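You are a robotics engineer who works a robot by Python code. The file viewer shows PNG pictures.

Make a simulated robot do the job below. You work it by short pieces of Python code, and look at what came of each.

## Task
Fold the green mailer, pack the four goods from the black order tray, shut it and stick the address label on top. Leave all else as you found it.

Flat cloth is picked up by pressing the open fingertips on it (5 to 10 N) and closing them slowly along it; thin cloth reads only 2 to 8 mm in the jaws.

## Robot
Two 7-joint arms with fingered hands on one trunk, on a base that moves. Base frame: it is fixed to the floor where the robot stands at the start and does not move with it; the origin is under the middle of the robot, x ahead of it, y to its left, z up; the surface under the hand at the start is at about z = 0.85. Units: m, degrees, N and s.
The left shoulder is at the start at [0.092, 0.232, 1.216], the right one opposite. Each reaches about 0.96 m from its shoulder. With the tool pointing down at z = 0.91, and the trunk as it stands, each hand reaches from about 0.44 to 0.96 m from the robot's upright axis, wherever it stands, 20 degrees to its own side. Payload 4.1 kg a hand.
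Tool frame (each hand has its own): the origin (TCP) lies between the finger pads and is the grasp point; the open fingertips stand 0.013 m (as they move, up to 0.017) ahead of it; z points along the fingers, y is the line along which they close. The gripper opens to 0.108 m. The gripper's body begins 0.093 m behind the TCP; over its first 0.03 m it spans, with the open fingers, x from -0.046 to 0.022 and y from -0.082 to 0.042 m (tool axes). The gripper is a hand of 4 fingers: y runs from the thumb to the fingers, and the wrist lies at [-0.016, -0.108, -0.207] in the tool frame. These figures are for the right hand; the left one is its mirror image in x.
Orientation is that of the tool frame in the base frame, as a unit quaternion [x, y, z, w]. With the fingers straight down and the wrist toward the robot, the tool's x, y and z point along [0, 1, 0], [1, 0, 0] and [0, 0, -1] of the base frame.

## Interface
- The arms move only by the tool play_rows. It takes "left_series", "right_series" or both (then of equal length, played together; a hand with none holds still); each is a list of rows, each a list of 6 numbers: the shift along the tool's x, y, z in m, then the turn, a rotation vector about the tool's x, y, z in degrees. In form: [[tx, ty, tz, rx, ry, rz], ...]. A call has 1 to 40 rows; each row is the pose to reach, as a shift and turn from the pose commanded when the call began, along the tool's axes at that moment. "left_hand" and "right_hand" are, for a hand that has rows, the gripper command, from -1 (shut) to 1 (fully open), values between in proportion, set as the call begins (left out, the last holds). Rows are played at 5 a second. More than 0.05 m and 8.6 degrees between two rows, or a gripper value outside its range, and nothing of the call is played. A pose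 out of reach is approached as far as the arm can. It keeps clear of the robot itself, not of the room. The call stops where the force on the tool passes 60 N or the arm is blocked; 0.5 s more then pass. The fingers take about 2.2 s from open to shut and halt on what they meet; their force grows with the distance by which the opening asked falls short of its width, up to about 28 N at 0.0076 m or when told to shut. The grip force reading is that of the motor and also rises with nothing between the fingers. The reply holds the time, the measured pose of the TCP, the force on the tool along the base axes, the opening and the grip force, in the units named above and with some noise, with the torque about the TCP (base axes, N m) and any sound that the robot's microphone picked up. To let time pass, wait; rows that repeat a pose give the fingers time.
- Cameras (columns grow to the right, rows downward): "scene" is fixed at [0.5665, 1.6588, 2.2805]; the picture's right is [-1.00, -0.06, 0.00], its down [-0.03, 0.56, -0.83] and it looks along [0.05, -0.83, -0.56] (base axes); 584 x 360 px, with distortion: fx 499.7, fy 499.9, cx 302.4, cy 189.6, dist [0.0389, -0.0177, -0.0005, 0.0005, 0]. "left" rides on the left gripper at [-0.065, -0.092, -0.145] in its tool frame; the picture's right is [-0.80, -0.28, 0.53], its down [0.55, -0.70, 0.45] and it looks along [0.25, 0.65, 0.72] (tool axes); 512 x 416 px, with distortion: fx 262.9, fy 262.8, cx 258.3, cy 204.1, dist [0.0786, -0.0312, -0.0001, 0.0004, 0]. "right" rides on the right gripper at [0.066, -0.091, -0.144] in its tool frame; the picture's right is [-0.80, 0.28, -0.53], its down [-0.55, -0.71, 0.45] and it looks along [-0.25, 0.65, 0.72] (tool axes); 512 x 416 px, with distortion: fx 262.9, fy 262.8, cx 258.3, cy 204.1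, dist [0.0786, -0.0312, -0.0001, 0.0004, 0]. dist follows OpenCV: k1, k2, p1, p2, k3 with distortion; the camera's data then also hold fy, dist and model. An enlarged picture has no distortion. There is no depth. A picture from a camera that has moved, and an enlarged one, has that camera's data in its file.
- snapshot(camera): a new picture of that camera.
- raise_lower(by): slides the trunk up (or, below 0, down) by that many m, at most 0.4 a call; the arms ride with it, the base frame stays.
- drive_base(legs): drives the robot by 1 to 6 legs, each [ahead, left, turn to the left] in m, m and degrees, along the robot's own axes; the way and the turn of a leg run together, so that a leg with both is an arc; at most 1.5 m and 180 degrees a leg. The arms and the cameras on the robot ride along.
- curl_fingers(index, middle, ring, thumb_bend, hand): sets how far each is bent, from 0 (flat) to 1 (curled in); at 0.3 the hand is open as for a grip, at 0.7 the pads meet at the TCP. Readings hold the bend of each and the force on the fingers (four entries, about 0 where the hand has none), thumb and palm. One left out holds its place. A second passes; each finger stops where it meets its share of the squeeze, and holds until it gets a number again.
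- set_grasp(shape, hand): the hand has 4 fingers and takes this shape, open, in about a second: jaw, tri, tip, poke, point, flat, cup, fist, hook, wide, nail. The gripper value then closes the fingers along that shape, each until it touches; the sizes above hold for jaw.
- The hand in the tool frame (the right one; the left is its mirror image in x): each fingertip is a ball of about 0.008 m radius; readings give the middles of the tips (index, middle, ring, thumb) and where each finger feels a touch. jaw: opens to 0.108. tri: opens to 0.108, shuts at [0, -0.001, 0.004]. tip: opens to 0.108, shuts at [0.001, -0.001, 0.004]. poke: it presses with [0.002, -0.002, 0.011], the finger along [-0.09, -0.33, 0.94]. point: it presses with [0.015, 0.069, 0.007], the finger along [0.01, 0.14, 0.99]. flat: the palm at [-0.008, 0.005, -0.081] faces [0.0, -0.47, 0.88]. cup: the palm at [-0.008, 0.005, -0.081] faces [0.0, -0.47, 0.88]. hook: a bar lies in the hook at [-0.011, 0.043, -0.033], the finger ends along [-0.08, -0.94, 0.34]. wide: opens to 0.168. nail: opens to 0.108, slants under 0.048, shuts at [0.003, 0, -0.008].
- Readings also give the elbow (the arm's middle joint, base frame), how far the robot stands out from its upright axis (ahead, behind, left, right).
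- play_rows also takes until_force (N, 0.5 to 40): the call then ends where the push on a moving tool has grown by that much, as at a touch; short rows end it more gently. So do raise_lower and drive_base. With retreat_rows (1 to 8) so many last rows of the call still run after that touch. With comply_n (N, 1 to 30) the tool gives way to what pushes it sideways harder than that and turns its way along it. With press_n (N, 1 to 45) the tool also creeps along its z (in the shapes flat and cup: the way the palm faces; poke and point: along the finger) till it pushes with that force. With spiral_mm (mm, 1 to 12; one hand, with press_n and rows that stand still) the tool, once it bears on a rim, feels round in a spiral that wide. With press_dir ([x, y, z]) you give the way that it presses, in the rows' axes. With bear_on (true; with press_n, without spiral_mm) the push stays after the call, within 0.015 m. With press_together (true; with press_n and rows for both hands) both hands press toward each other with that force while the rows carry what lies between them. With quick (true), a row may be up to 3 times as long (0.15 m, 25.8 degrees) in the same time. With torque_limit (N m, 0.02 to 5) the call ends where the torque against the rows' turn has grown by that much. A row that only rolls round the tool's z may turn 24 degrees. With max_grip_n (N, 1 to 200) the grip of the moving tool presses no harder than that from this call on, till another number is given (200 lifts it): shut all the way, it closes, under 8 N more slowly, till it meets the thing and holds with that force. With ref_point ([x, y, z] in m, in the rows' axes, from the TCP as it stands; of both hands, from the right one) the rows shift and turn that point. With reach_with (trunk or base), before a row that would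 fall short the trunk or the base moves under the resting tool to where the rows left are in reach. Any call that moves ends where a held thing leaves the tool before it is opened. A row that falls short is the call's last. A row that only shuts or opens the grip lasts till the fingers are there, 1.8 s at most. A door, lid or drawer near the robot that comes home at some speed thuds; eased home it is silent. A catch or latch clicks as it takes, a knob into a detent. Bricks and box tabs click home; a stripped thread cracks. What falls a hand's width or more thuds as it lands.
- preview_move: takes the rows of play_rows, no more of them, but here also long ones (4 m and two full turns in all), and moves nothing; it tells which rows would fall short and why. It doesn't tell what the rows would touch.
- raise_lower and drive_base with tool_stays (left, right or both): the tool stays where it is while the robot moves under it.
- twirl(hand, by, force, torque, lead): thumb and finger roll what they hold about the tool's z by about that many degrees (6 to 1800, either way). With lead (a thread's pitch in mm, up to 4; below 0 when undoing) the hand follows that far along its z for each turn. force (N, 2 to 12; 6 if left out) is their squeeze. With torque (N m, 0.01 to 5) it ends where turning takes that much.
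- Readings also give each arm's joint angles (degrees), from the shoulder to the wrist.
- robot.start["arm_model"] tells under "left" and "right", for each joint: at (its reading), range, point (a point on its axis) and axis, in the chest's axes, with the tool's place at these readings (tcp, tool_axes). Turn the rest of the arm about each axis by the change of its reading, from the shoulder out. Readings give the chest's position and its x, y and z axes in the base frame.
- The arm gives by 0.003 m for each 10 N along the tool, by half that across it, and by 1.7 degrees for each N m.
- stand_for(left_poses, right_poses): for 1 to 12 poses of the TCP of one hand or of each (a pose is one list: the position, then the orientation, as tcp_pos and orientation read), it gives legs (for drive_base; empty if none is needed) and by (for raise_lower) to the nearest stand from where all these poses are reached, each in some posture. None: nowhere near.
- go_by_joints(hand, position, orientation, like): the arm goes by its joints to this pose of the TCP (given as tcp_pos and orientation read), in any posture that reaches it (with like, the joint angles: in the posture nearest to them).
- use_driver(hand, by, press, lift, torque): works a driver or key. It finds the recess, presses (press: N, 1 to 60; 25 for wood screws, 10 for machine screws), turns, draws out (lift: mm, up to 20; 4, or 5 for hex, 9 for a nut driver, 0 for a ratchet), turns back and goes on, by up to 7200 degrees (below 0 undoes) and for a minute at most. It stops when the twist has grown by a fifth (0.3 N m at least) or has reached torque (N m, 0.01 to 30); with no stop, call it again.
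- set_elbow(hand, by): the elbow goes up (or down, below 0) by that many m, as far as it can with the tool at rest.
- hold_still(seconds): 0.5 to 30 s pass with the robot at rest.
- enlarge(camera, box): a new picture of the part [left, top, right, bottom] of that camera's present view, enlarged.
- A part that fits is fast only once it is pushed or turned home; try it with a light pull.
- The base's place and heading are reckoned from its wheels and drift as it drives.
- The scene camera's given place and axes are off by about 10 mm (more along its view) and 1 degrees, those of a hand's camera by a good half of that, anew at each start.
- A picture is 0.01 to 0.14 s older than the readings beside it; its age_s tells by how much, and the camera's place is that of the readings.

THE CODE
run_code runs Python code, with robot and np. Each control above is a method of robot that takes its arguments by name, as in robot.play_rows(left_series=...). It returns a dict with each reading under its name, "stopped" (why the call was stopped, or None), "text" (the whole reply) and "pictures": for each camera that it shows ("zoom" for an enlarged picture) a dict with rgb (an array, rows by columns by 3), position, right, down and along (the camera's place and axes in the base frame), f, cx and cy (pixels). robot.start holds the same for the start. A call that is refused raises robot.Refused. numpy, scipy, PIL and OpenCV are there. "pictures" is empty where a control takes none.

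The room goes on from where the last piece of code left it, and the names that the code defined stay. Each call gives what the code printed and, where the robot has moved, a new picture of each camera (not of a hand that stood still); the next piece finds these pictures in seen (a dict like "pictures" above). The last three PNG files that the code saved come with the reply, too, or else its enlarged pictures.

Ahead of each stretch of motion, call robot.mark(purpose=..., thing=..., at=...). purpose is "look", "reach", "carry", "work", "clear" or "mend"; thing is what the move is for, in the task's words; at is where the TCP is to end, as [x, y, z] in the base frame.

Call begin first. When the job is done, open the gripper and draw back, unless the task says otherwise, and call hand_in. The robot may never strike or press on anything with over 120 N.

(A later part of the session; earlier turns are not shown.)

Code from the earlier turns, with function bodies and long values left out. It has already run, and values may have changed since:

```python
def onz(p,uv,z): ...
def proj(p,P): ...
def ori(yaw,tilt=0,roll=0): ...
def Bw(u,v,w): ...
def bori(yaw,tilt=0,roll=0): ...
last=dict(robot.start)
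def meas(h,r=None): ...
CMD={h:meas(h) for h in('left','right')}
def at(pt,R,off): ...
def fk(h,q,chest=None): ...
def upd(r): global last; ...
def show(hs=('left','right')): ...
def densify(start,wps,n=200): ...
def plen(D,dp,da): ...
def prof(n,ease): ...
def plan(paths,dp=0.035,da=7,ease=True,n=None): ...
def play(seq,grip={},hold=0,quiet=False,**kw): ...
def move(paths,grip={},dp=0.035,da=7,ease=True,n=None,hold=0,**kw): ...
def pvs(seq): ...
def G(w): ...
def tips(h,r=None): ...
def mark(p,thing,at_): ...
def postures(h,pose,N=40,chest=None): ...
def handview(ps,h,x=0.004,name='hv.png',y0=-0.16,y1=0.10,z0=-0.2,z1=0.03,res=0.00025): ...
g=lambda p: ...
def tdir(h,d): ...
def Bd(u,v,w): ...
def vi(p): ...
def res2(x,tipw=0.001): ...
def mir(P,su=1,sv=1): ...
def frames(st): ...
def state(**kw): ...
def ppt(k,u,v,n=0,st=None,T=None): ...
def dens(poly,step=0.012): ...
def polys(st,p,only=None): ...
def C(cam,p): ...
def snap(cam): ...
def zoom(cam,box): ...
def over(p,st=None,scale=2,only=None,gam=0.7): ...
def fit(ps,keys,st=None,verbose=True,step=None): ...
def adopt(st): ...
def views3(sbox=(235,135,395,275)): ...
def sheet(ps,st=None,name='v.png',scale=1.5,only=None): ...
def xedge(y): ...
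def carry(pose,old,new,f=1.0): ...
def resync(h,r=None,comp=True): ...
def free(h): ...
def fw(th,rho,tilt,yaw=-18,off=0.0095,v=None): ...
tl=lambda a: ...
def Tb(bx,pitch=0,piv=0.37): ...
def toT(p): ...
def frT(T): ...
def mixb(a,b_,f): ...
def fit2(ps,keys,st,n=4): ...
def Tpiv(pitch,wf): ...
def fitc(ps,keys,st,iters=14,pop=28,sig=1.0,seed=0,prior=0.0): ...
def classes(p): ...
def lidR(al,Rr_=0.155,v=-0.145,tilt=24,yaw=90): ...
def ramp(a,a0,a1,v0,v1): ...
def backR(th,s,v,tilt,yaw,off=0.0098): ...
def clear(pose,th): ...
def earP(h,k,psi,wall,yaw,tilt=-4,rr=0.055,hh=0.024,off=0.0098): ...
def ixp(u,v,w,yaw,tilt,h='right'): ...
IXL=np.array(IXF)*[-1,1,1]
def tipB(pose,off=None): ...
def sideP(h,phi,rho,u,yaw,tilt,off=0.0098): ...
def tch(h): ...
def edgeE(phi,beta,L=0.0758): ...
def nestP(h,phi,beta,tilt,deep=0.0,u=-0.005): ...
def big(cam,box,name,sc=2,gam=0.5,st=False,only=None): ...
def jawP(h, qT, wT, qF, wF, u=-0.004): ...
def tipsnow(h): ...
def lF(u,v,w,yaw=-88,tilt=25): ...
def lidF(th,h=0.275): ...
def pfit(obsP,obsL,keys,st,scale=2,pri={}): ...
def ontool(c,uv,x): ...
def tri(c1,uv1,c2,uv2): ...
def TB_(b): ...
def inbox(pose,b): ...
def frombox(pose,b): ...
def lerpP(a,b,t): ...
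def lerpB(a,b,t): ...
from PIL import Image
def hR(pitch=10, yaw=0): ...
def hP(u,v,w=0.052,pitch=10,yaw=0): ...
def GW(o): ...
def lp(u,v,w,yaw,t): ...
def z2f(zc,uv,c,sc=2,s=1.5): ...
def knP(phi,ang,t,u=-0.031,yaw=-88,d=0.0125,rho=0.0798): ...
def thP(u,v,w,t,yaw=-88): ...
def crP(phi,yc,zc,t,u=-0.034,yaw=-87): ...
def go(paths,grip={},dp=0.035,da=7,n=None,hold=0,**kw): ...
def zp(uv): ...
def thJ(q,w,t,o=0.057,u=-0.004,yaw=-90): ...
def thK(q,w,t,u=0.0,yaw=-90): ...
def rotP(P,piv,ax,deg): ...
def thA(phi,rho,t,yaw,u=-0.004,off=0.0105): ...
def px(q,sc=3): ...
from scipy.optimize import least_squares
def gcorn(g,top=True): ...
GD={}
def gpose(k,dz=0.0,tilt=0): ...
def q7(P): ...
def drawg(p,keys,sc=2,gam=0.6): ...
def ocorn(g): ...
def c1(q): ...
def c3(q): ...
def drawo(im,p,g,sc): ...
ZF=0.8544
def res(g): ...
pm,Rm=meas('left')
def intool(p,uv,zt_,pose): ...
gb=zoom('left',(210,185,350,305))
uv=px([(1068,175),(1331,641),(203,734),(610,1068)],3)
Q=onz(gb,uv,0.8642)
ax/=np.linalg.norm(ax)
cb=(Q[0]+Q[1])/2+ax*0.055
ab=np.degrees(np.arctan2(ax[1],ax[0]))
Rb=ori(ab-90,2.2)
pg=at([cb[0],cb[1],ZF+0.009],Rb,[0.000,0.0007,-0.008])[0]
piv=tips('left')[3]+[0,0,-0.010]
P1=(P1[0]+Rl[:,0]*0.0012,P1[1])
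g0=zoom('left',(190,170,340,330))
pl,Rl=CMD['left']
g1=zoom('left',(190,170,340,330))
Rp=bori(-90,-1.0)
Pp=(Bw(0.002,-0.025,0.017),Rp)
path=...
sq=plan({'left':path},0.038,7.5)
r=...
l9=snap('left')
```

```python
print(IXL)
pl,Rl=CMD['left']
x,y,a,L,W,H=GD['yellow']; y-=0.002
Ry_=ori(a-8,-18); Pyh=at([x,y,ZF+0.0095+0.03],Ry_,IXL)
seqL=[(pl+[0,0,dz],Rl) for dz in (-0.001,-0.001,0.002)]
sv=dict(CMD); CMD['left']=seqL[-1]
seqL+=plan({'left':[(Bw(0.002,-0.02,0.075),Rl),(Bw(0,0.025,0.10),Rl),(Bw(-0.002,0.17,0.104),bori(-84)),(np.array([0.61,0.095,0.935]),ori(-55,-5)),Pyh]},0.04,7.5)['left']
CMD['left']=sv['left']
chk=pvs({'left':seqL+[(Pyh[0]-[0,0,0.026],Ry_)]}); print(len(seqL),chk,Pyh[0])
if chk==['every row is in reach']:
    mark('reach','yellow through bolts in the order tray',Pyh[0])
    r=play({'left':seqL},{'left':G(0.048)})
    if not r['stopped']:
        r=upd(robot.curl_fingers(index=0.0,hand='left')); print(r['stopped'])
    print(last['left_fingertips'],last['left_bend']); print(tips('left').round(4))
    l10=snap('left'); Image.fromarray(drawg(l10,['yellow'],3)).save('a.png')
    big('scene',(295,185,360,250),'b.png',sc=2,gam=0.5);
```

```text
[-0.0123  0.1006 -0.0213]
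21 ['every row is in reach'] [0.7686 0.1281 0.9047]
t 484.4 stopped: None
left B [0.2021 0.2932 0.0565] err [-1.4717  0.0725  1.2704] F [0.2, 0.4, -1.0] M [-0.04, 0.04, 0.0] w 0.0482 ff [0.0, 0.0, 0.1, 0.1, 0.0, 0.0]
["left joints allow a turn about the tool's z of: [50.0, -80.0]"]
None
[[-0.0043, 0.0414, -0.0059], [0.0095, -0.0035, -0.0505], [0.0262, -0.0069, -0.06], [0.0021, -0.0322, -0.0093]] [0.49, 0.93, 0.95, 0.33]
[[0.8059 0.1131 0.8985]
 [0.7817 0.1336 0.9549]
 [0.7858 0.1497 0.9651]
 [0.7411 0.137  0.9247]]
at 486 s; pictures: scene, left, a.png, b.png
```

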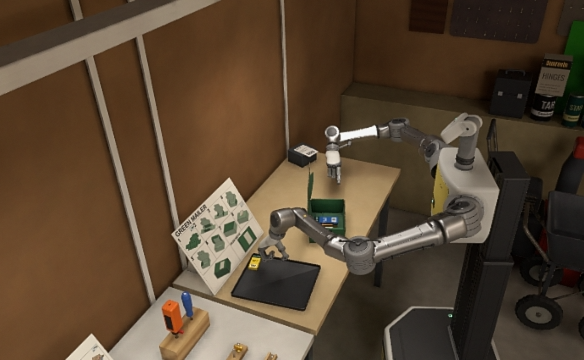

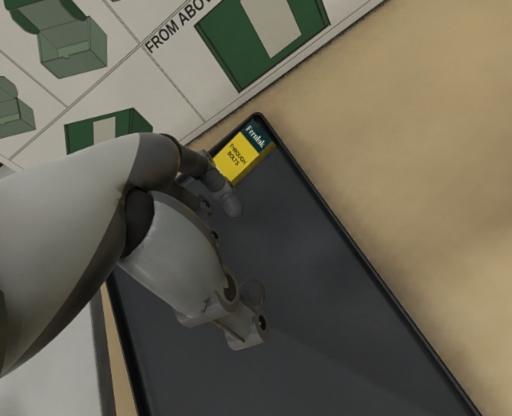

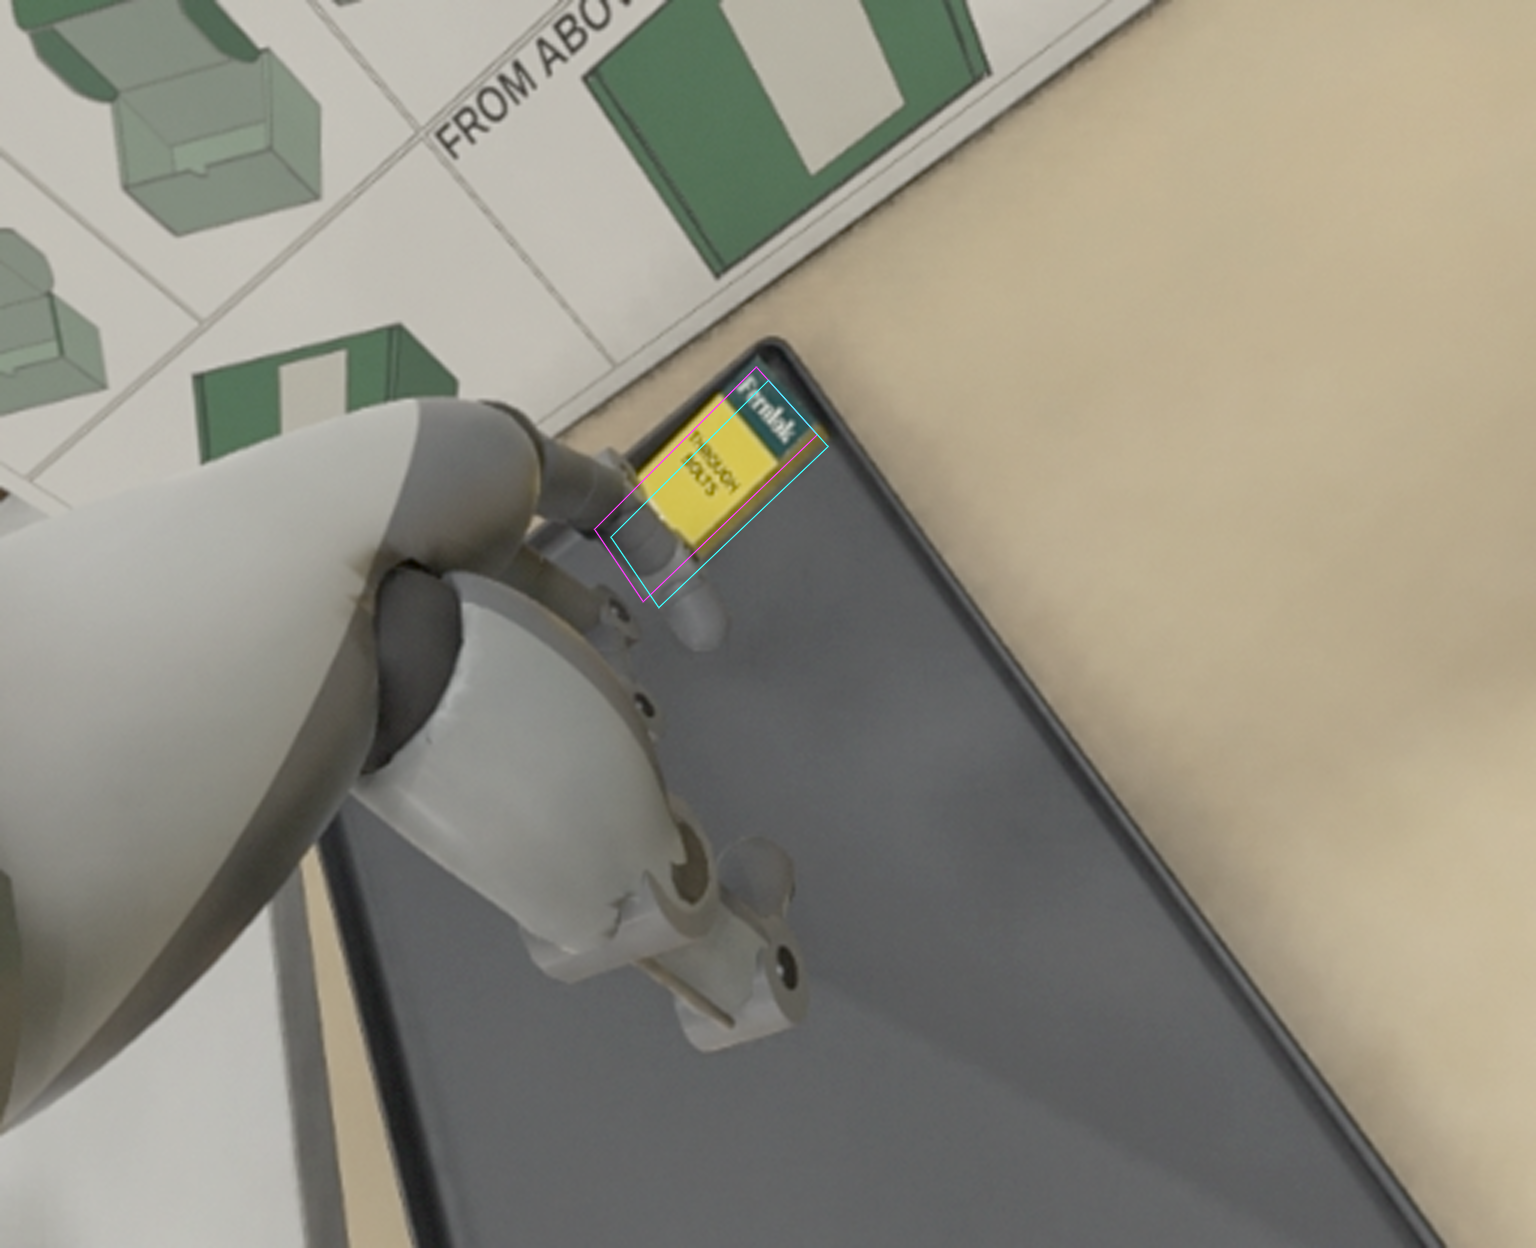

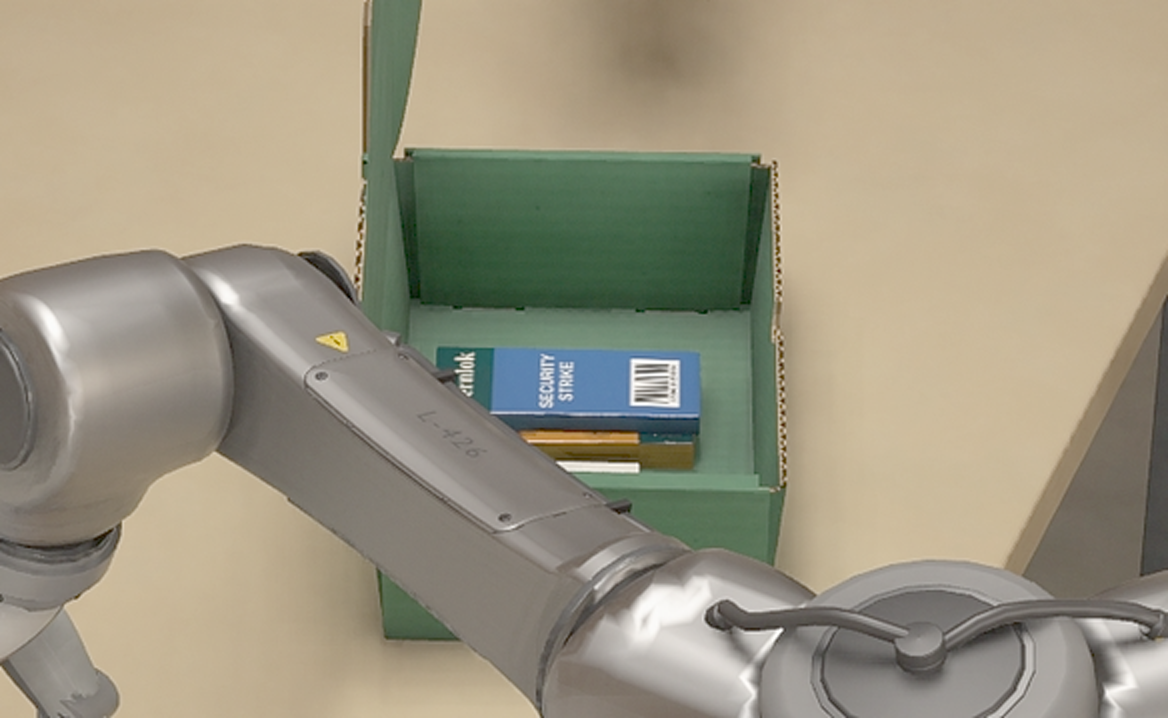

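```python
pl,Rl=CMD['left']
r=play({'left':[(pl+[0,0,-d],Rl) for d in np.linspace(0.0005,0.007,8)]})
print(last['left_fingertips'],last['left_bend']); print(tips('left').round(4))
big('scene',(238,245,288,285),'b.png',sc=2,gam=0.5);
```

```text
t 487.8 stopped: None
left B [0.2023 0.2935 0.0485] err [-1.2717  0.3725  0.2704] F [-0.2, -0.5, 0.0] M [-0.01, -0.03, 0.02] w 0.0858 ff [0.0, 0.0, 0.0, 0.0, 0.1, 0.1]
["left joints allow a turn about the tool's z of: [50.0, -80.0]"]
[[-0.0104, 0.0678, -0.0102], [0.0095, -0.0035, -0.0505], [0.0262, -0.0069, -0.06], [0.0021, -0.0322, -0.0093]] [0.3, 0.93, 0.95, 0.42]
[[0.8299 0.1009 0.8865]
 [0.7817 0.1342 0.9471]
 [0.7858 0.1503 0.9573]
 [0.7411 0.1376 0.9169]]
at 488 s; pictures: scene, left, b.png
```

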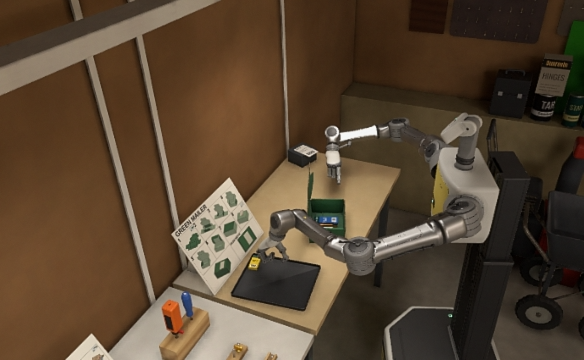

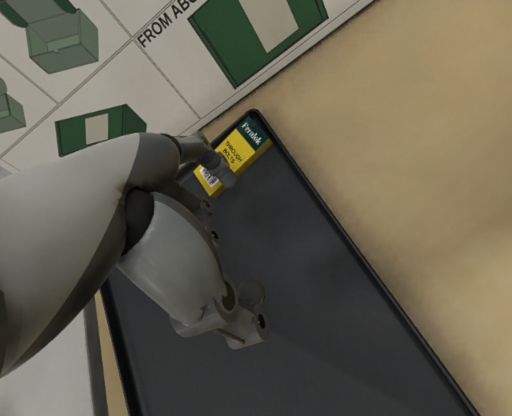

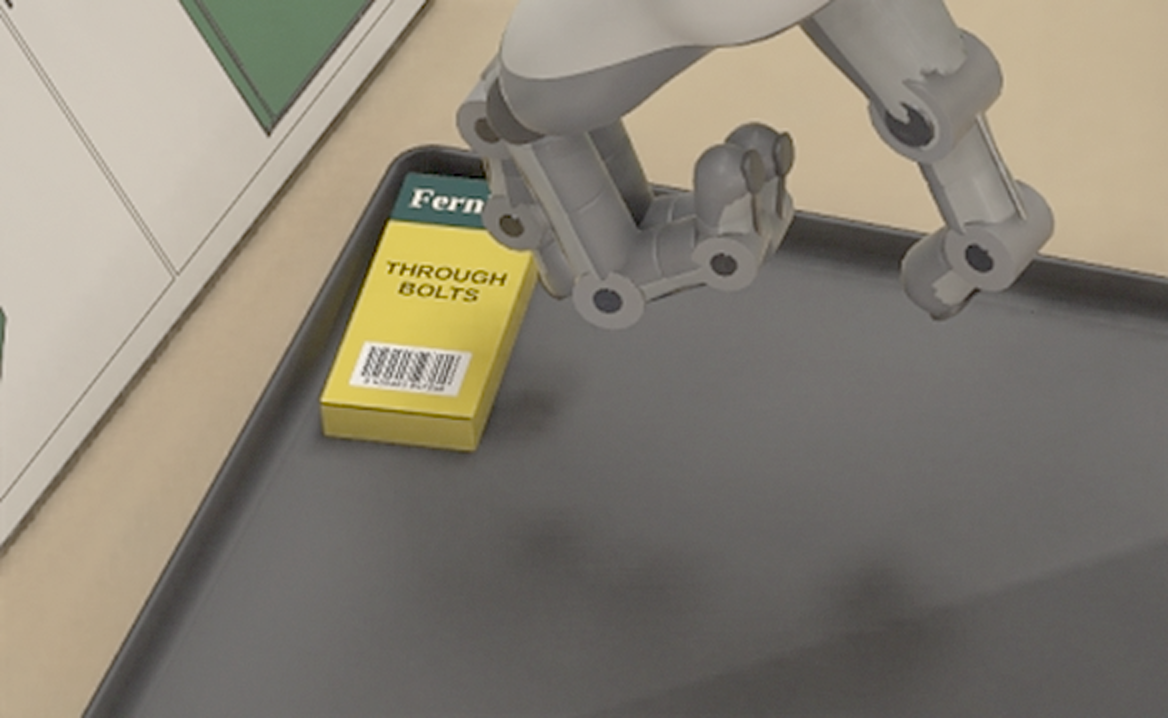

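```python
pl,Rl=CMD['left']
r=play({'left':[(pl+[0,0,-d],Rl) for d in np.linspace(0.001,0.006,6)]},max_grip_n=12)
print(last['left_fingertips'],last['left_bend']); print(tips('left').round(4))
big('scene',(238,245,288,285),'b.png',sc=2,gam=0.5);
```

```text
t 489.5 stopped: None
left B [0.2025 0.2937 0.0427] err [-1.0717  0.5725  0.4704] F [0.5, 0.8, -0.8] M [-0.02, -0.03, 0.0] w 0.1063 ff [0.1, 0.0, 0.0, 0.0, 0.0, 0.0]
["left joints allow a turn about the tool's z of: [50.0, -80.0]"]
[[-0.0111, 0.0879, -0.0166], [0.0095, -0.0035, -0.0505], [0.0262, -0.0069, -0.06], [0.0021, -0.0322, -0.0093]] [0.14, 0.93, 0.95, 0.34]
[[0.8503 0.0949 0.8805]
 [0.7819 0.1344 0.9413]
 [0.786  0.1505 0.9515]
 [0.7413 0.1378 0.9111]]
at 489 s; pictures: scene, left, b.png
```

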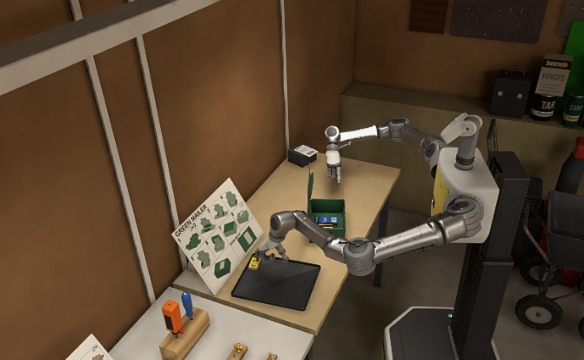

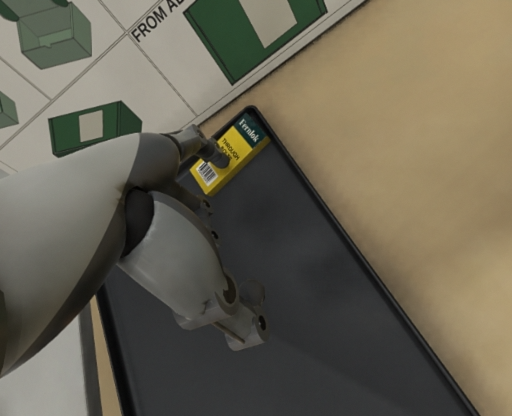

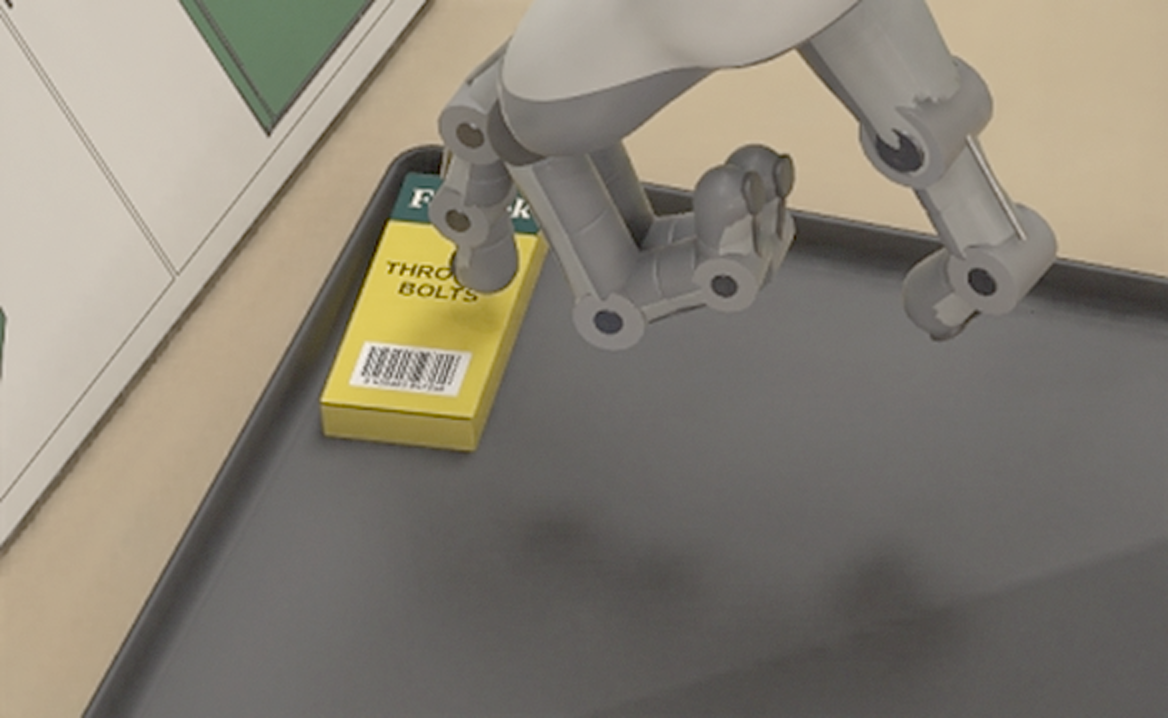

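```python
pl,Rl=CMD['left']; print(tipsnow('left')[0])
r=play({'left':[(pl+[-0.001,0,-d],Rl) for d in (0.001,0.002,0.004,0.007,0.011,0.014,0.017,0.02)]},until_force=2.0)
print(last['left_fingertips'],last['left_bend'],last.get('left_touch')); print(tips('left').round(4))
big('scene',(238,245,288,285),'b.png',sc=2,gam=0.5);
```

```text
[0.851 0.095 0.88 ]
t 491.3 stopped: stopped in row 7 (left hand): the force on the tool changed by as much as was asked; the commanded pose now lies on the row's line, as far along as the tool got
left B [0.2037 0.2925 0.0327] err [0. 0. 0.] F [0.2, -0.4, 0.6] M [-0.01, -0.06, 0.04] w 0.1168 ff [0.4, 0.1, 0.0, 0.0, 0.0, 0.0]
["left joints allow a turn about the tool's z of: [50.0, -80.0]", "stopped in row 7 (left hand): the force on the tool changed by as much as was asked; the commanded pose now lies on the row's line, as far along as the tool got"]
[[-0.0127, 0.0979, -0.021], [0.0095, -0.0035, -0.0505], [0.0262, -0.0069, -0.06], [0.0021, -0.0322, -0.0093]] [0.06, 0.93, 0.95, 0.33] None
[[0.8616 0.0894 0.8719]
 [0.783  0.1333 0.9313]
 [0.787  0.1495 0.9415]
 [0.7424 0.1367 0.901 ]]
at 491 s; pictures: scene, left, b.png
```

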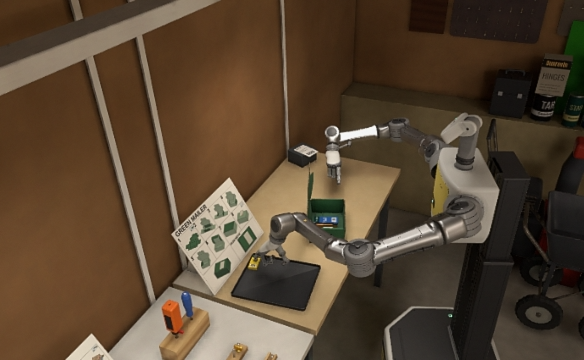

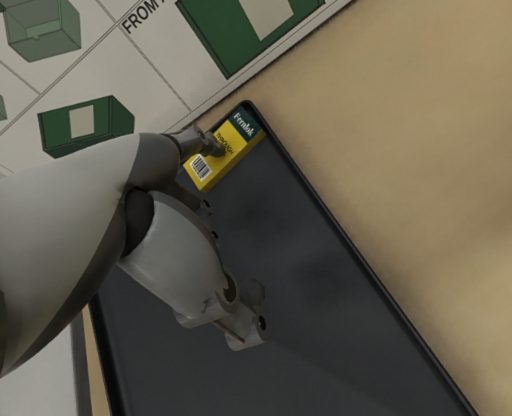

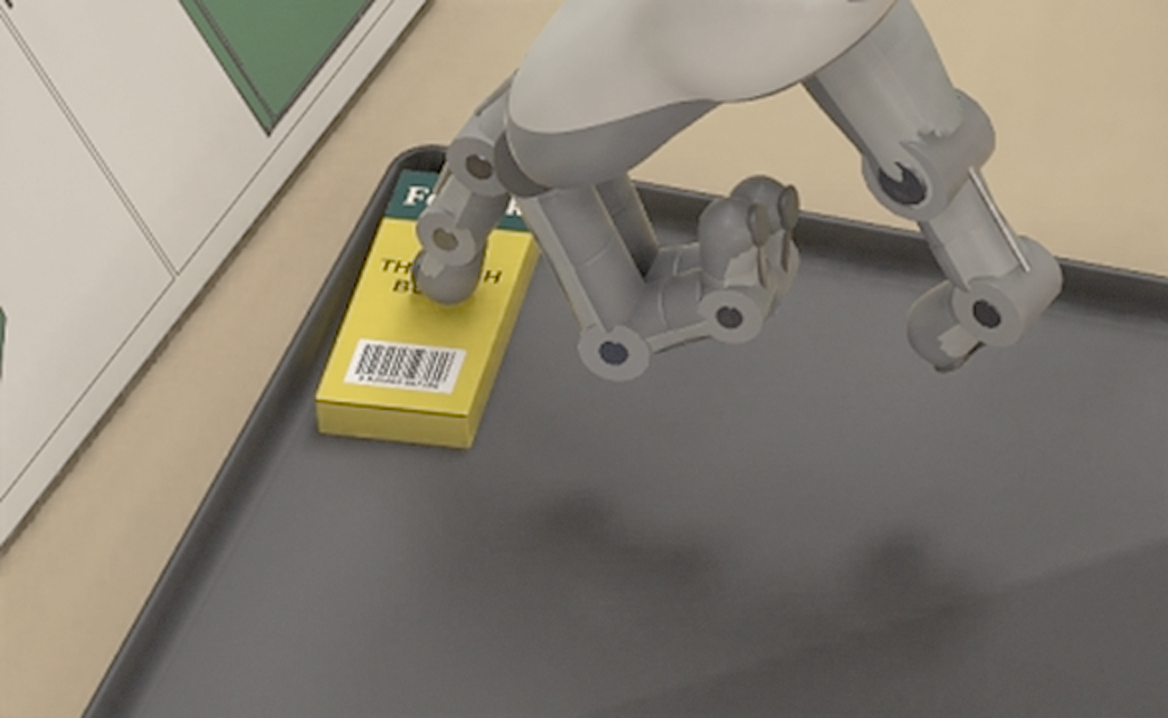

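```python
pl,Rl=CMD['left']; dv=np.array([-0.054,0.033,0])
mark('work','yellow through bolts, slid out of the tray corner',pl+dv)
r=play({'left':[(pl+dv*f+[0,0,-0.0032],Rl) for f in (0.02,0.1,0.25,0.45,0.65,0.83,0.95,1.0)]})
print(last['left_fingertips'],last['left_bend'],last.get('left_touch')); print(tips('left').round(4))
zy=big('scene',(238,245,288,285),'b.png',sc=2.5,gam=0.5);
```

```text
t 493.4 stopped: None
left B [0.1492 0.3259 0.0307] err [-0.5  0.4  1.2] F [-0.5, -0.1, -1.0] M [-0.02, 0.02, 0.03] w 0.1221 ff [0.0, 0.0, 0.1, 0.1, 0.1, 0.0]
["left joints allow a turn about the tool's z of: [80.0, -110.0]"]
[[-0.0119, 0.1033, -0.0256], [0.0095, -0.0035, -0.0505], [0.0262, -0.0069, -0.06], [0.0021, -0.0322, -0.0093]] [0.01, 0.93, 0.95, 0.33] None
[[0.8136 0.1218 0.8726]
 [0.7285 0.1667 0.9293]
 [0.7325 0.1829 0.9395]
 [0.6879 0.1701 0.899 ]]
at 493 s; pictures: scene, left, b.png
```

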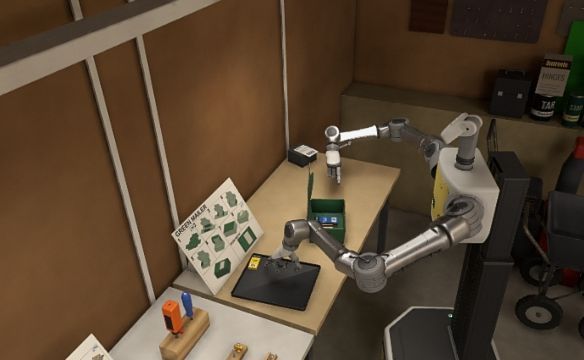

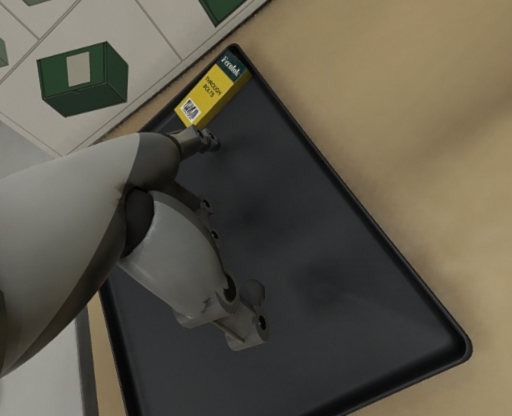

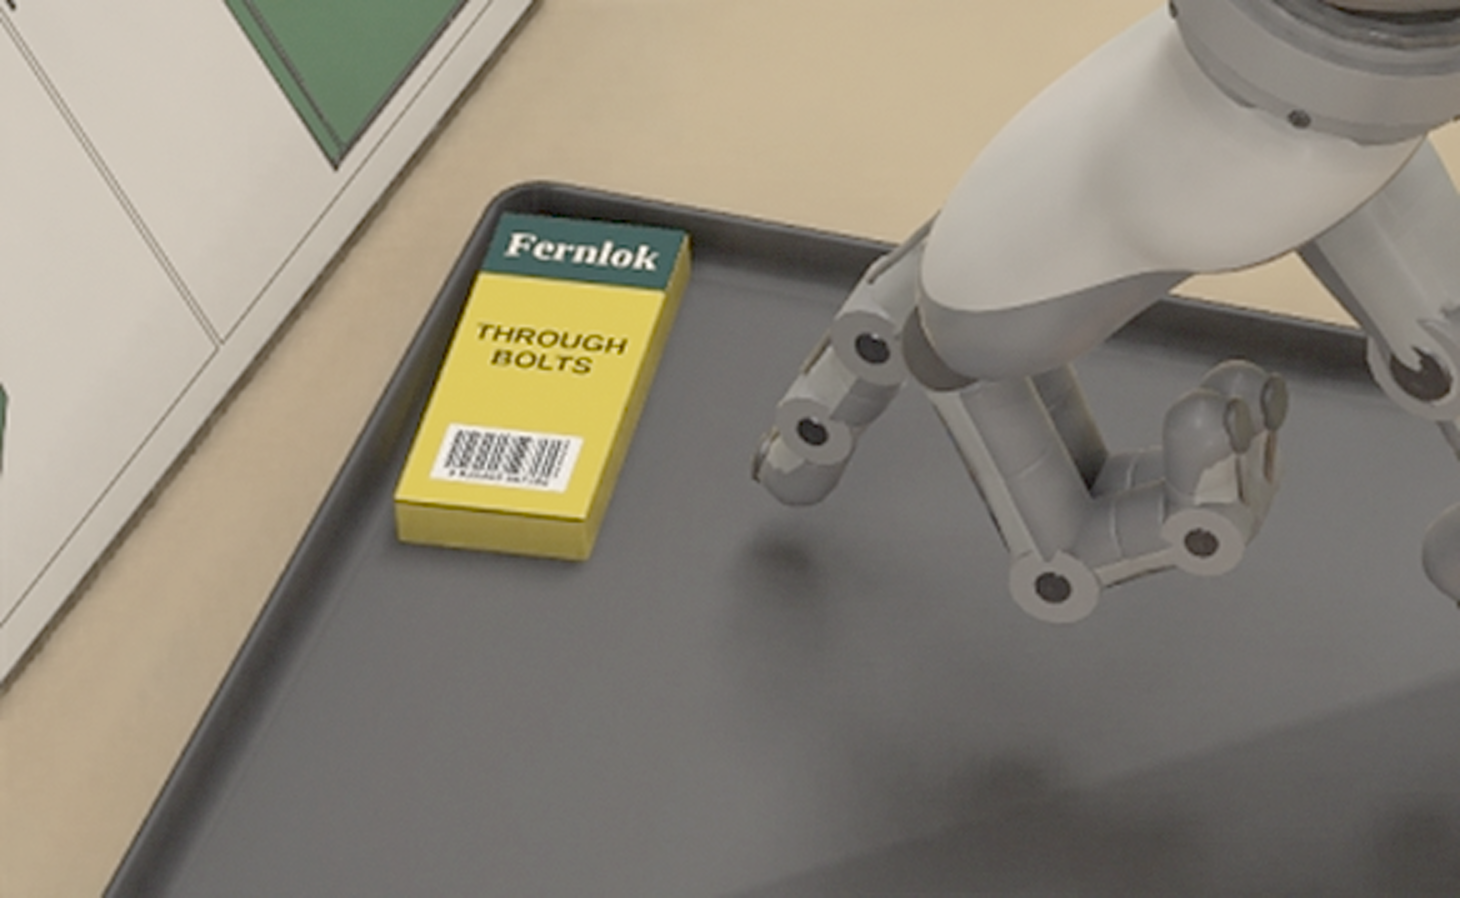

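```python
pl,Rl=CMD['left']; tp0=tips('left')[0]; tgt=np.array([0.866,0.0905,0.8665]); P0=pl+(tgt-tp0)
mark('mend','yellow through bolts, slid out of the tray corner',P0)
r=move({'left':[(pl+(P0-pl)*[0.4,0.4,0]+[0,0,0.005],Rl),(P0+[-0.003,0.002,0.011],Rl),(P0+[0,0,0.004],Rl),(P0,Rl)]},dp=0.016)
print(last['left_fingertips'],last.get('left_touch')); print(tips('left').round(4))
f=last['left_finger forces'][0]
if 1.5<f<7:
    mark('work','yellow through bolts, slid out of the tray corner',P0+dv)
    r=play({'left':[(P0+dv*f_+[0,0,-0.0005],Rl) for f_ in (0.06,0.2,0.4,0.6,0.8,0.94,1.0)]})
    print(last['left_fingertips'],last.get('left_touch')); print(tips('left').round(4))
zy=big('scene',(238,245,288,285),'b.png',sc=2.5,gam=0.5);
```

```text
t 495.1 stopped: None
left B [0.2    0.2947 0.0256] err [-2.0898  0.5129  2.2057] F [-1.2, 0.3, 3.8] M [-0.1, -0.34, 0.05] w 0.1243 ff [3.1, 0.0, 0.0, 0.0, 0.1, 0.1]
["left joints allow a turn about the tool's z of: [50.0, -80.0]"]
[[-0.013, 0.1056, -0.0283], [0.0095, -0.0035, -0.0505], [0.0262, -0.0069, -0.06], [0.0021, -0.0322, -0.0093]] [[-0.0133, 0.1069, -0.0234], None, None, None]
[[0.867  0.0886 0.8705]
 [0.7788 0.1357 0.9244]
 [0.7828 0.1519 0.9345]
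 [0.7386 0.139  0.8936]]
t 497.0 stopped: None
left B [0.1456 0.3263 0.0251] err [-2.4898 -0.8871  2.2057] F [0.9, -1.5, 3.3] M [-0.2, -0.4, -0.18] w 0.1246 ff [4.5, 0.0, 0.1, 0.0, 0.0, 0.1]
["left joints allow a turn about the tool's z of: [80.0, -110.0]"]
[[-0.013, 0.1056, -0.0283], [0.0095, -0.0035, -0.0505], [0.0262, -0.0069, -0.06], [0.0021, -0.0322, -0.0093]] [[-0.0126, 0.1071, -0.0229], None, None, None]
[[0.8125 0.1199 0.8705]
 [0.7242 0.1674 0.9239]
 [0.7282 0.1836 0.934 ]
 [0.6841 0.1707 0.893 ]]
at 497 s; pictures: scene, left, b.png
```

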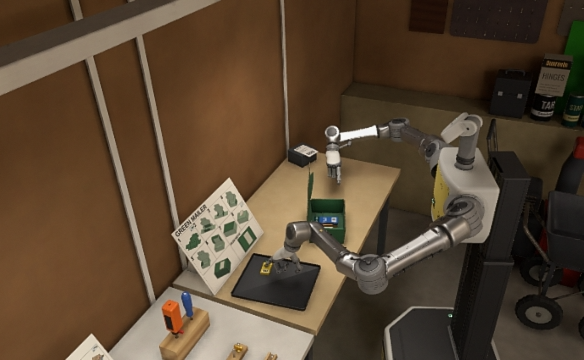

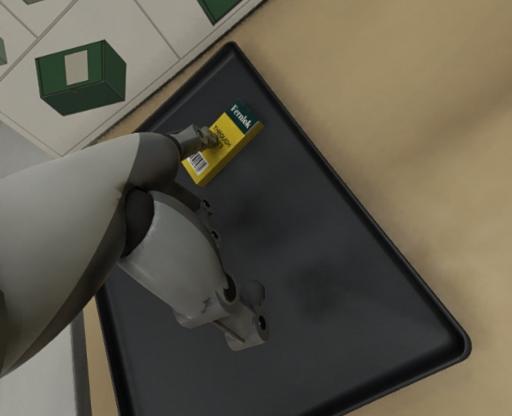

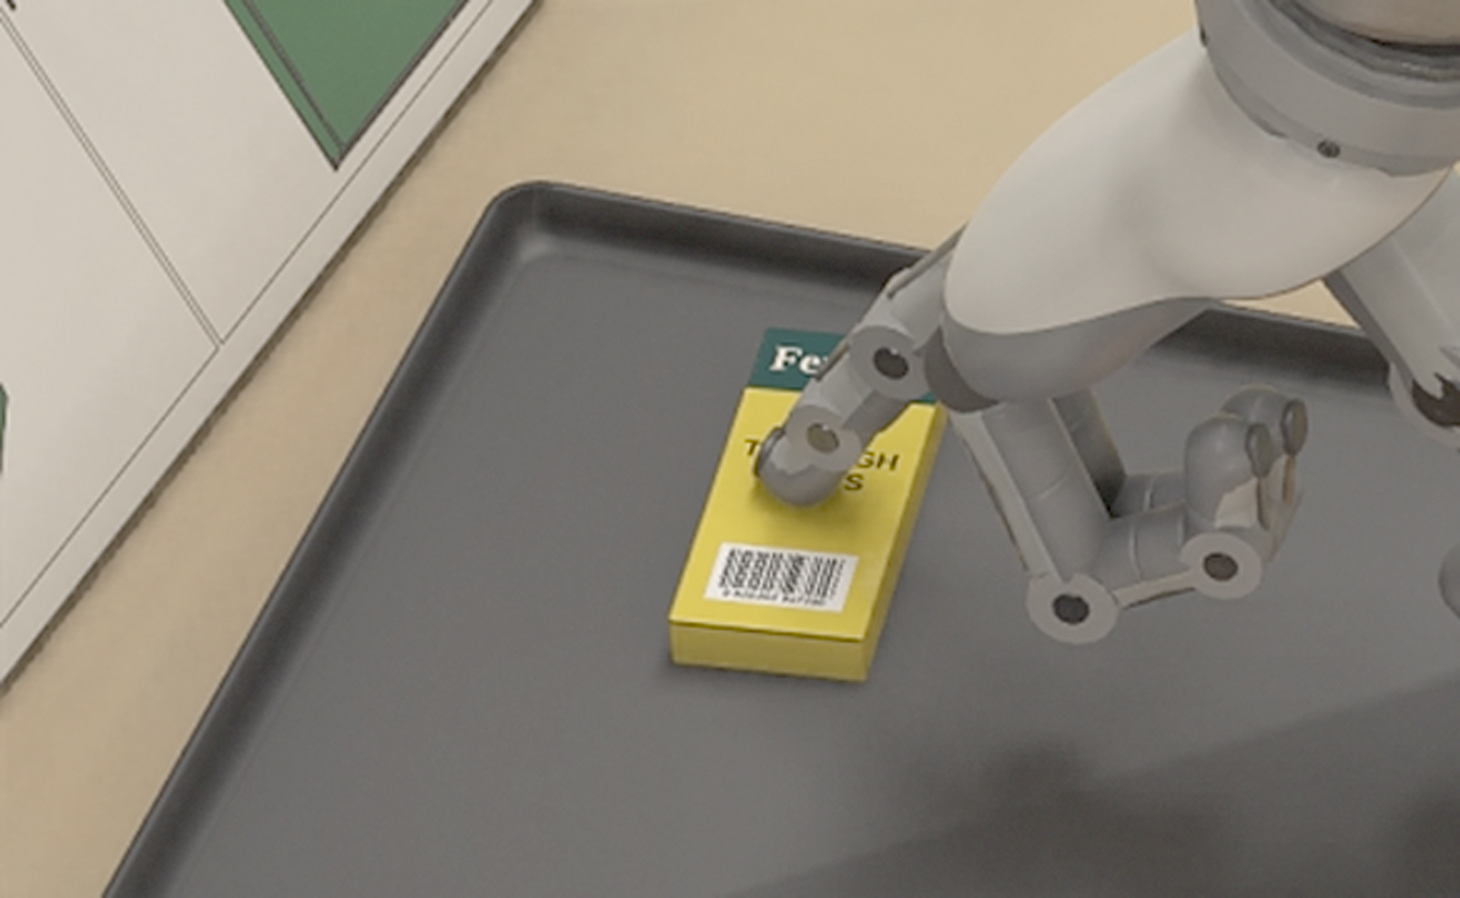

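```python
def res(g):
    g=np.r_[g,GD['yellow'][3:]]
    T=proj(zy,gcorn(g)); B_=proj(zy,gcorn(g,False))
    return np.r_[T[0]-px((767,329),2.5),T[3]-px((669,621),2.5),T[2]-px((865,641),2.5),B_[3]-px((673,663),2.5),B_[2]-px((863,682),2.5)]
s=least_squares(res,[0.81,0.12,-7],x_scale=[.01,.01,5]); GD['yellow']=np.r_[s.x,GD['yellow'][3:]]; print(GD['yellow'].round(4),np.abs(s.fun).max())
x,y,a,L,W,H=GD['yellow']; Ry_=ori(a,-0.3); Pyh=(np.array([x,y-0.002,ZF+0.03]),Ry_)
pl,Rl=CMD['left']
mark('reach','yellow through bolts in the order tray',Pyh[0])
r=play({'left':[(pl+[0,0,0.008],Rl),(pl+[0.003,0,0.018],Rl)]})
r=move({'left':[(pl+[0.03,-0.012,0.026],ori(a-5,-11)),Pyh]},{'left':G(0.044)},n=11)
print(last['left_fingertips'],last['left_grip_width'],last['left_shape'])
gb=zoom('left',(210,185,350,305)); Image.fromarray(over(gb,False,3,None,0.4)).save('a.png')
```

```text
[ 0.8117  0.1208 -6.376   0.0361  0.0801  0.0096] 1.2325691962719816
t 497.9 stopped: None
left B [0.149  0.3284 0.0422] err [-2.0898  1.2129  1.3057] F [0.4, -0.9, -0.4] M [-0.03, -0.01, 0.01] w 0.1217 ff [0.0, 0.0, 0.1, 0.0, 0.0, 0.0]
["left joints allow a turn about the tool's z of: [80.0, -110.0]"]
t 500.6 stopped: None
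left B [0.2459 0.2846 0.0351] err [-0.8152  0.8417  0.2   ] F [0.4, 0.3, 0.4] M [-0.01, 0.0, 0.01] w 0.0442 ff [0.0, 0.1, 0.1, 0.0, 0.1, 0.0]
["left joints allow a turn about the tool's z of: [70.0, -80.0]"]
[[-0.0011, 0.0291, -0.0068], [0.0095, -0.0035, -0.0505], [0.0272, -0.0079, -0.0601], [0.0015, -0.0294, -0.0095]] 0.0442 nail
at 501 s; pictures: scene, left, a.png
```

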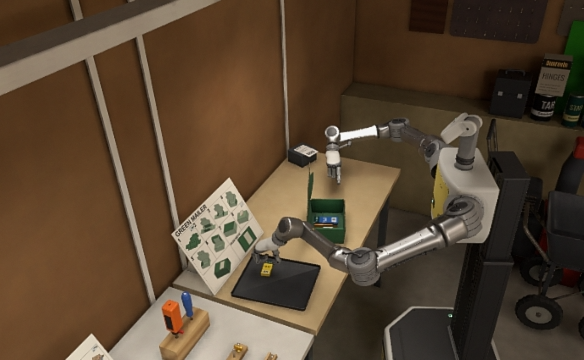

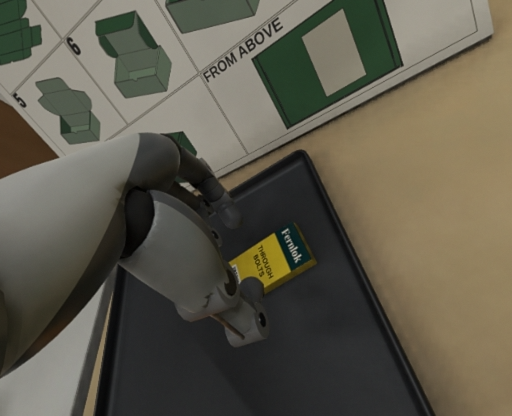

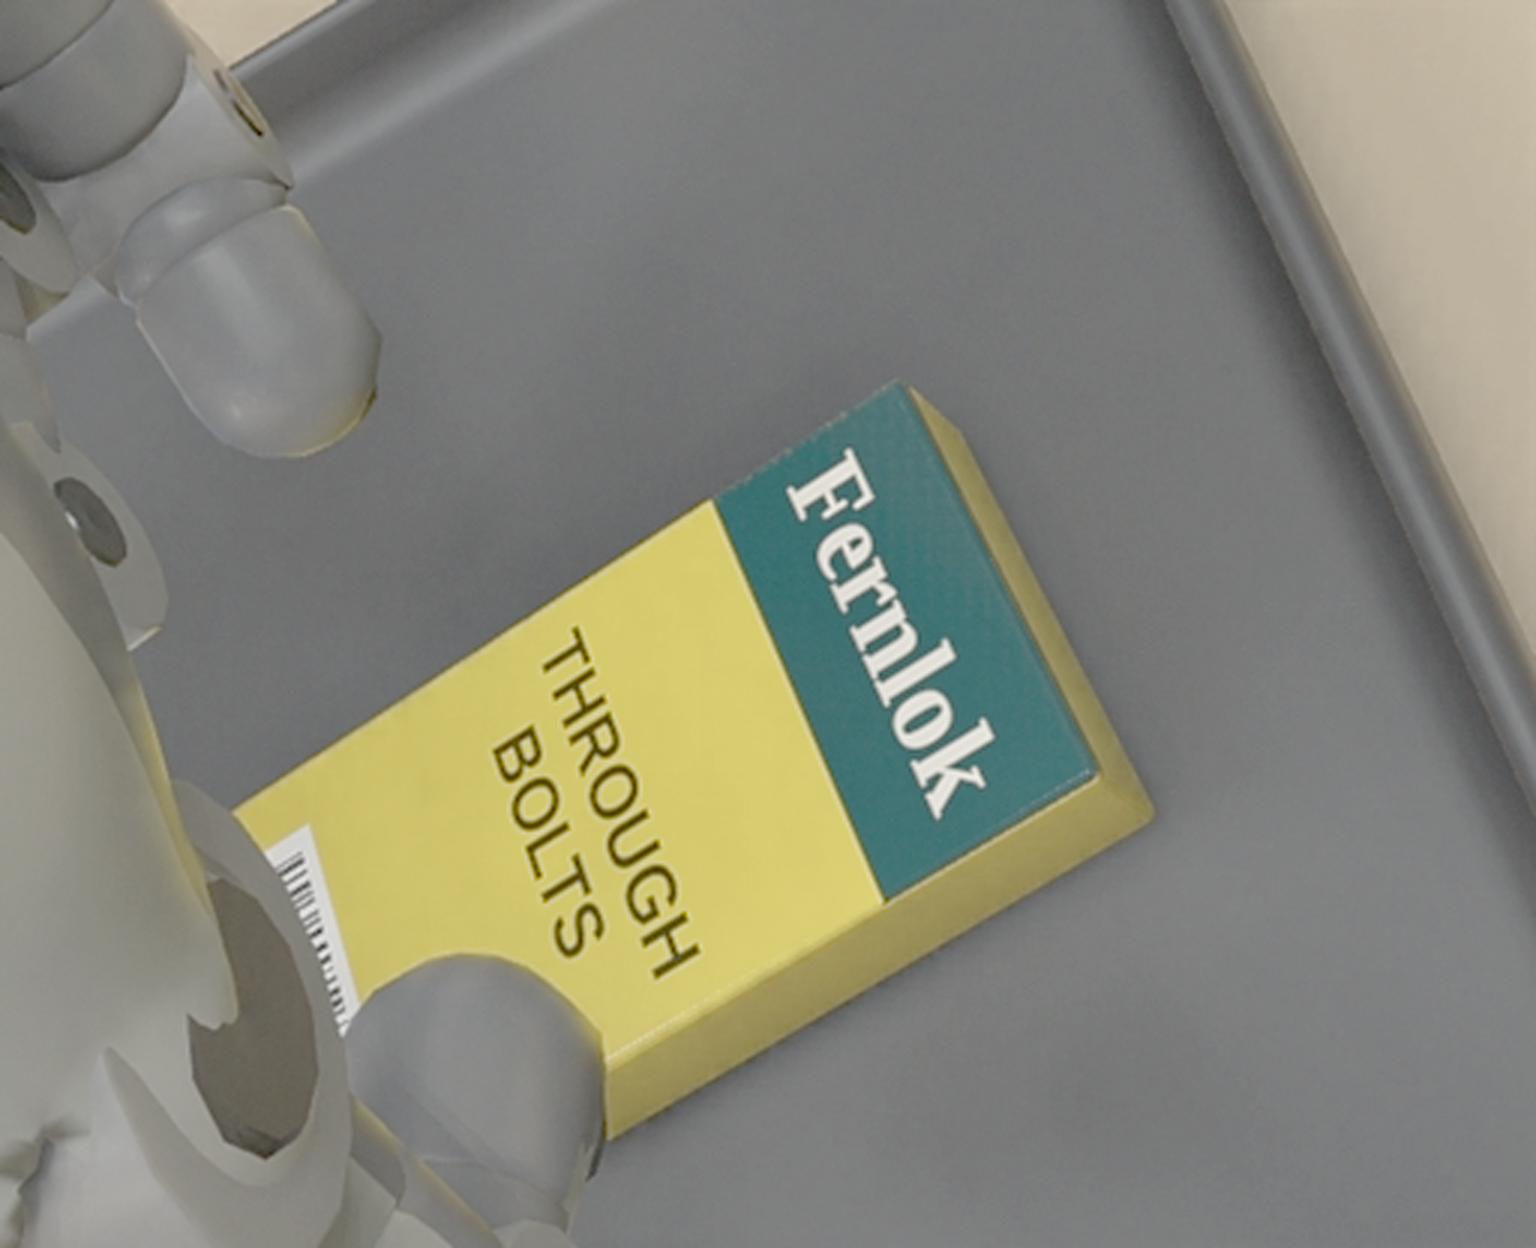

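```python
pm,Rm=meas('left')
uv=px([(902,378),(1099,773),(234,808),(607,1062)],3)
Q=onz(gb,uv,0.8645); ax=(Q[2]-Q[0])/np.linalg.norm(Q[2]-Q[0])+(Q[3]-Q[1])/np.linalg.norm(Q[3]-Q[1]); ax/=np.linalg.norm(ax)
cb=(Q[0]+Q[1])/2+ax*0.040; ab=np.degrees(np.arctan2(ax[1],ax[0])); print(cb,ab,np.linalg.norm(Q[0]-Q[1]))
Ry_=ori(ab-90,0.4); CMD['left']=(pm,CMD['left'][1])
pg=at([cb[0],cb[1],ZF+0.009],Ry_,[0.000,0.0007,-0.008])[0]; print(pg)
mark('reach','yellow through bolts in the order tray',pg)
r=move({'left':[(pg+[0,0,0.012],Ry_)]},dp=0.012)
r=play({'left':[(pg+[0,0,d],Ry_) for d in (0.008,0.004,0.001,-0.001,-0.003,-0.005)]},until_force=2.5)
print(last['left_fingertips'],last.get('left_touch')); print(tips('left').round(4))
if tips('left')[0][2]<0.8665:
    r=play({'left':[CMD['left']]},{'left':-1},hold=7,max_grip_n=5,press_n=4)
    print(last['left_fingertips'],last.get('left_touch'),last['left_finger_force']); print(tips('left').round(4))
    g0=zoom('left',(190,170,340,330))
    if last['left_finger_force']>3.5:
        pl,Rl=CMD['left']
        mark('carry','yellow through bolts into the mailer',Bw(0,0.047,0.013))
        r=play({'left':[(pl+[0,0,d],Rl) for d in (0.003,0.008,0.014)]})
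        print(last['left_fingertips'],last.get('left_touch'),last['left_finger_force']); print(tips('left').round(4))
    g1=zoom('left',(190,170,340,330))
    Image.fromarray(np.hstack([over(g0,False,1.9,None,0.5),over(g1,False,1.9,None,0.5)])).save('a.png')
```

```text
[0.8091 0.1231 0.8645] 83.49085121403235 0.03529417207734335
[0.8084 0.1232 0.8554]
t 501.4 stopped: None
left B [0.2434 0.2878 0.0186] err [-0.0426 -0.4039  0.7047] F [-0.3, -0.5, -0.1] M [-0.01, -0.01, -0.01] w 0.0442 ff [0.0, 0.0, 0.0, 0.0, 0.0, 0.0]
["left joints allow a turn about the tool's z of: [70.0, -80.0]"]
t 503.2 stopped: stopped in row 6 (left hand): the force on the tool changed by as much as was asked; the commanded pose now lies on the row's line, as far along as the tool got
left B [0.2427 0.2882 0.0059] err [0.4 0.  0.7] F [1.6, 0.0, 1.4] M [-0.05, -0.06, -0.04] w 0.0439 ff [1.3, 0.0, 0.0, 0.0, 0.1, 0.0]
["left joints allow a turn about the tool's z of: [70.0, -80.0]", "stopped in row 6 (left hand): the force on the tool changed by as much as was asked; the commanded pose now lies on the row's line, as far along as the tool got"]
[[0.0, 0.0286, -0.0074], [0.0095, -0.0035, -0.0505], [0.0272, -0.0079, -0.0601], [0.0015, -0.0294, -0.0095]] [[-0.0035, 0.0283, 0.0014], None, None, None]
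[[0.8361 0.12   0.863 ]
 [0.8049 0.133  0.9059]
 [0.8024 0.151  0.9155]
 [0.7786 0.1279 0.8647]]
t 506.2 stopped: None
left B [0.243  0.2885 0.0042] err [-0.175  0.     2.45 ] F [-0.7, 0.0, 4.9] M [0.02, 0.05, 0.0] w 0.0332 ff [5.9, 0.1, 0.1, 0.0, 6.6, 0.0]
["left joints allow a turn about the tool's z of: [70.0, -80.0]"]
[[-0.0011, 0.0232, -0.008], [0.0096, -0.0025, -0.0622], [0.0273, -0.0064, -0.0693], [0.0007, -0.0252, -0.0085]] [[-0.0022, 0.0173, -0.0056], None, None, [-0.0011, -0.0185, -0.0068]] 5.0
[[0.8309 0.1198 0.8619]
 [0.8061 0.1333 0.9159]
 [0.8042 0.1513 0.923 ]
 [0.783  0.127  0.862 ]]
t 507.2 stopped: None
left B [0.2425 0.2882 0.0175] err [-0.675 -0.3    1.75 ] F [1.3, 0.0, -0.3] M [-0.02, 0.0, 0.05] w 0.0328 ff [3.7, 0.1, 0.0, 0.0, 3.7, 0.0]
["left joints allow a turn about the tool's z of: [70.0, -80.0]"]
[[-0.0019, 0.0228, -0.0075], [0.0096, -0.0025, -0.0622], [0.0273, -0.0064, -0.0693], [0.0005, -0.0253, -0.0088]] [[-0.0017, 0.0179, -0.0074], None, None, [0.0001, -0.018, -0.0095]] 5.2
[[0.8299 0.1188 0.8747]
 [0.8056 0.133  0.9292]
 [0.8036 0.151  0.9363]
 [0.7823 0.1264 0.8756]]
at 507 s; pictures: scene, left, a.png
```

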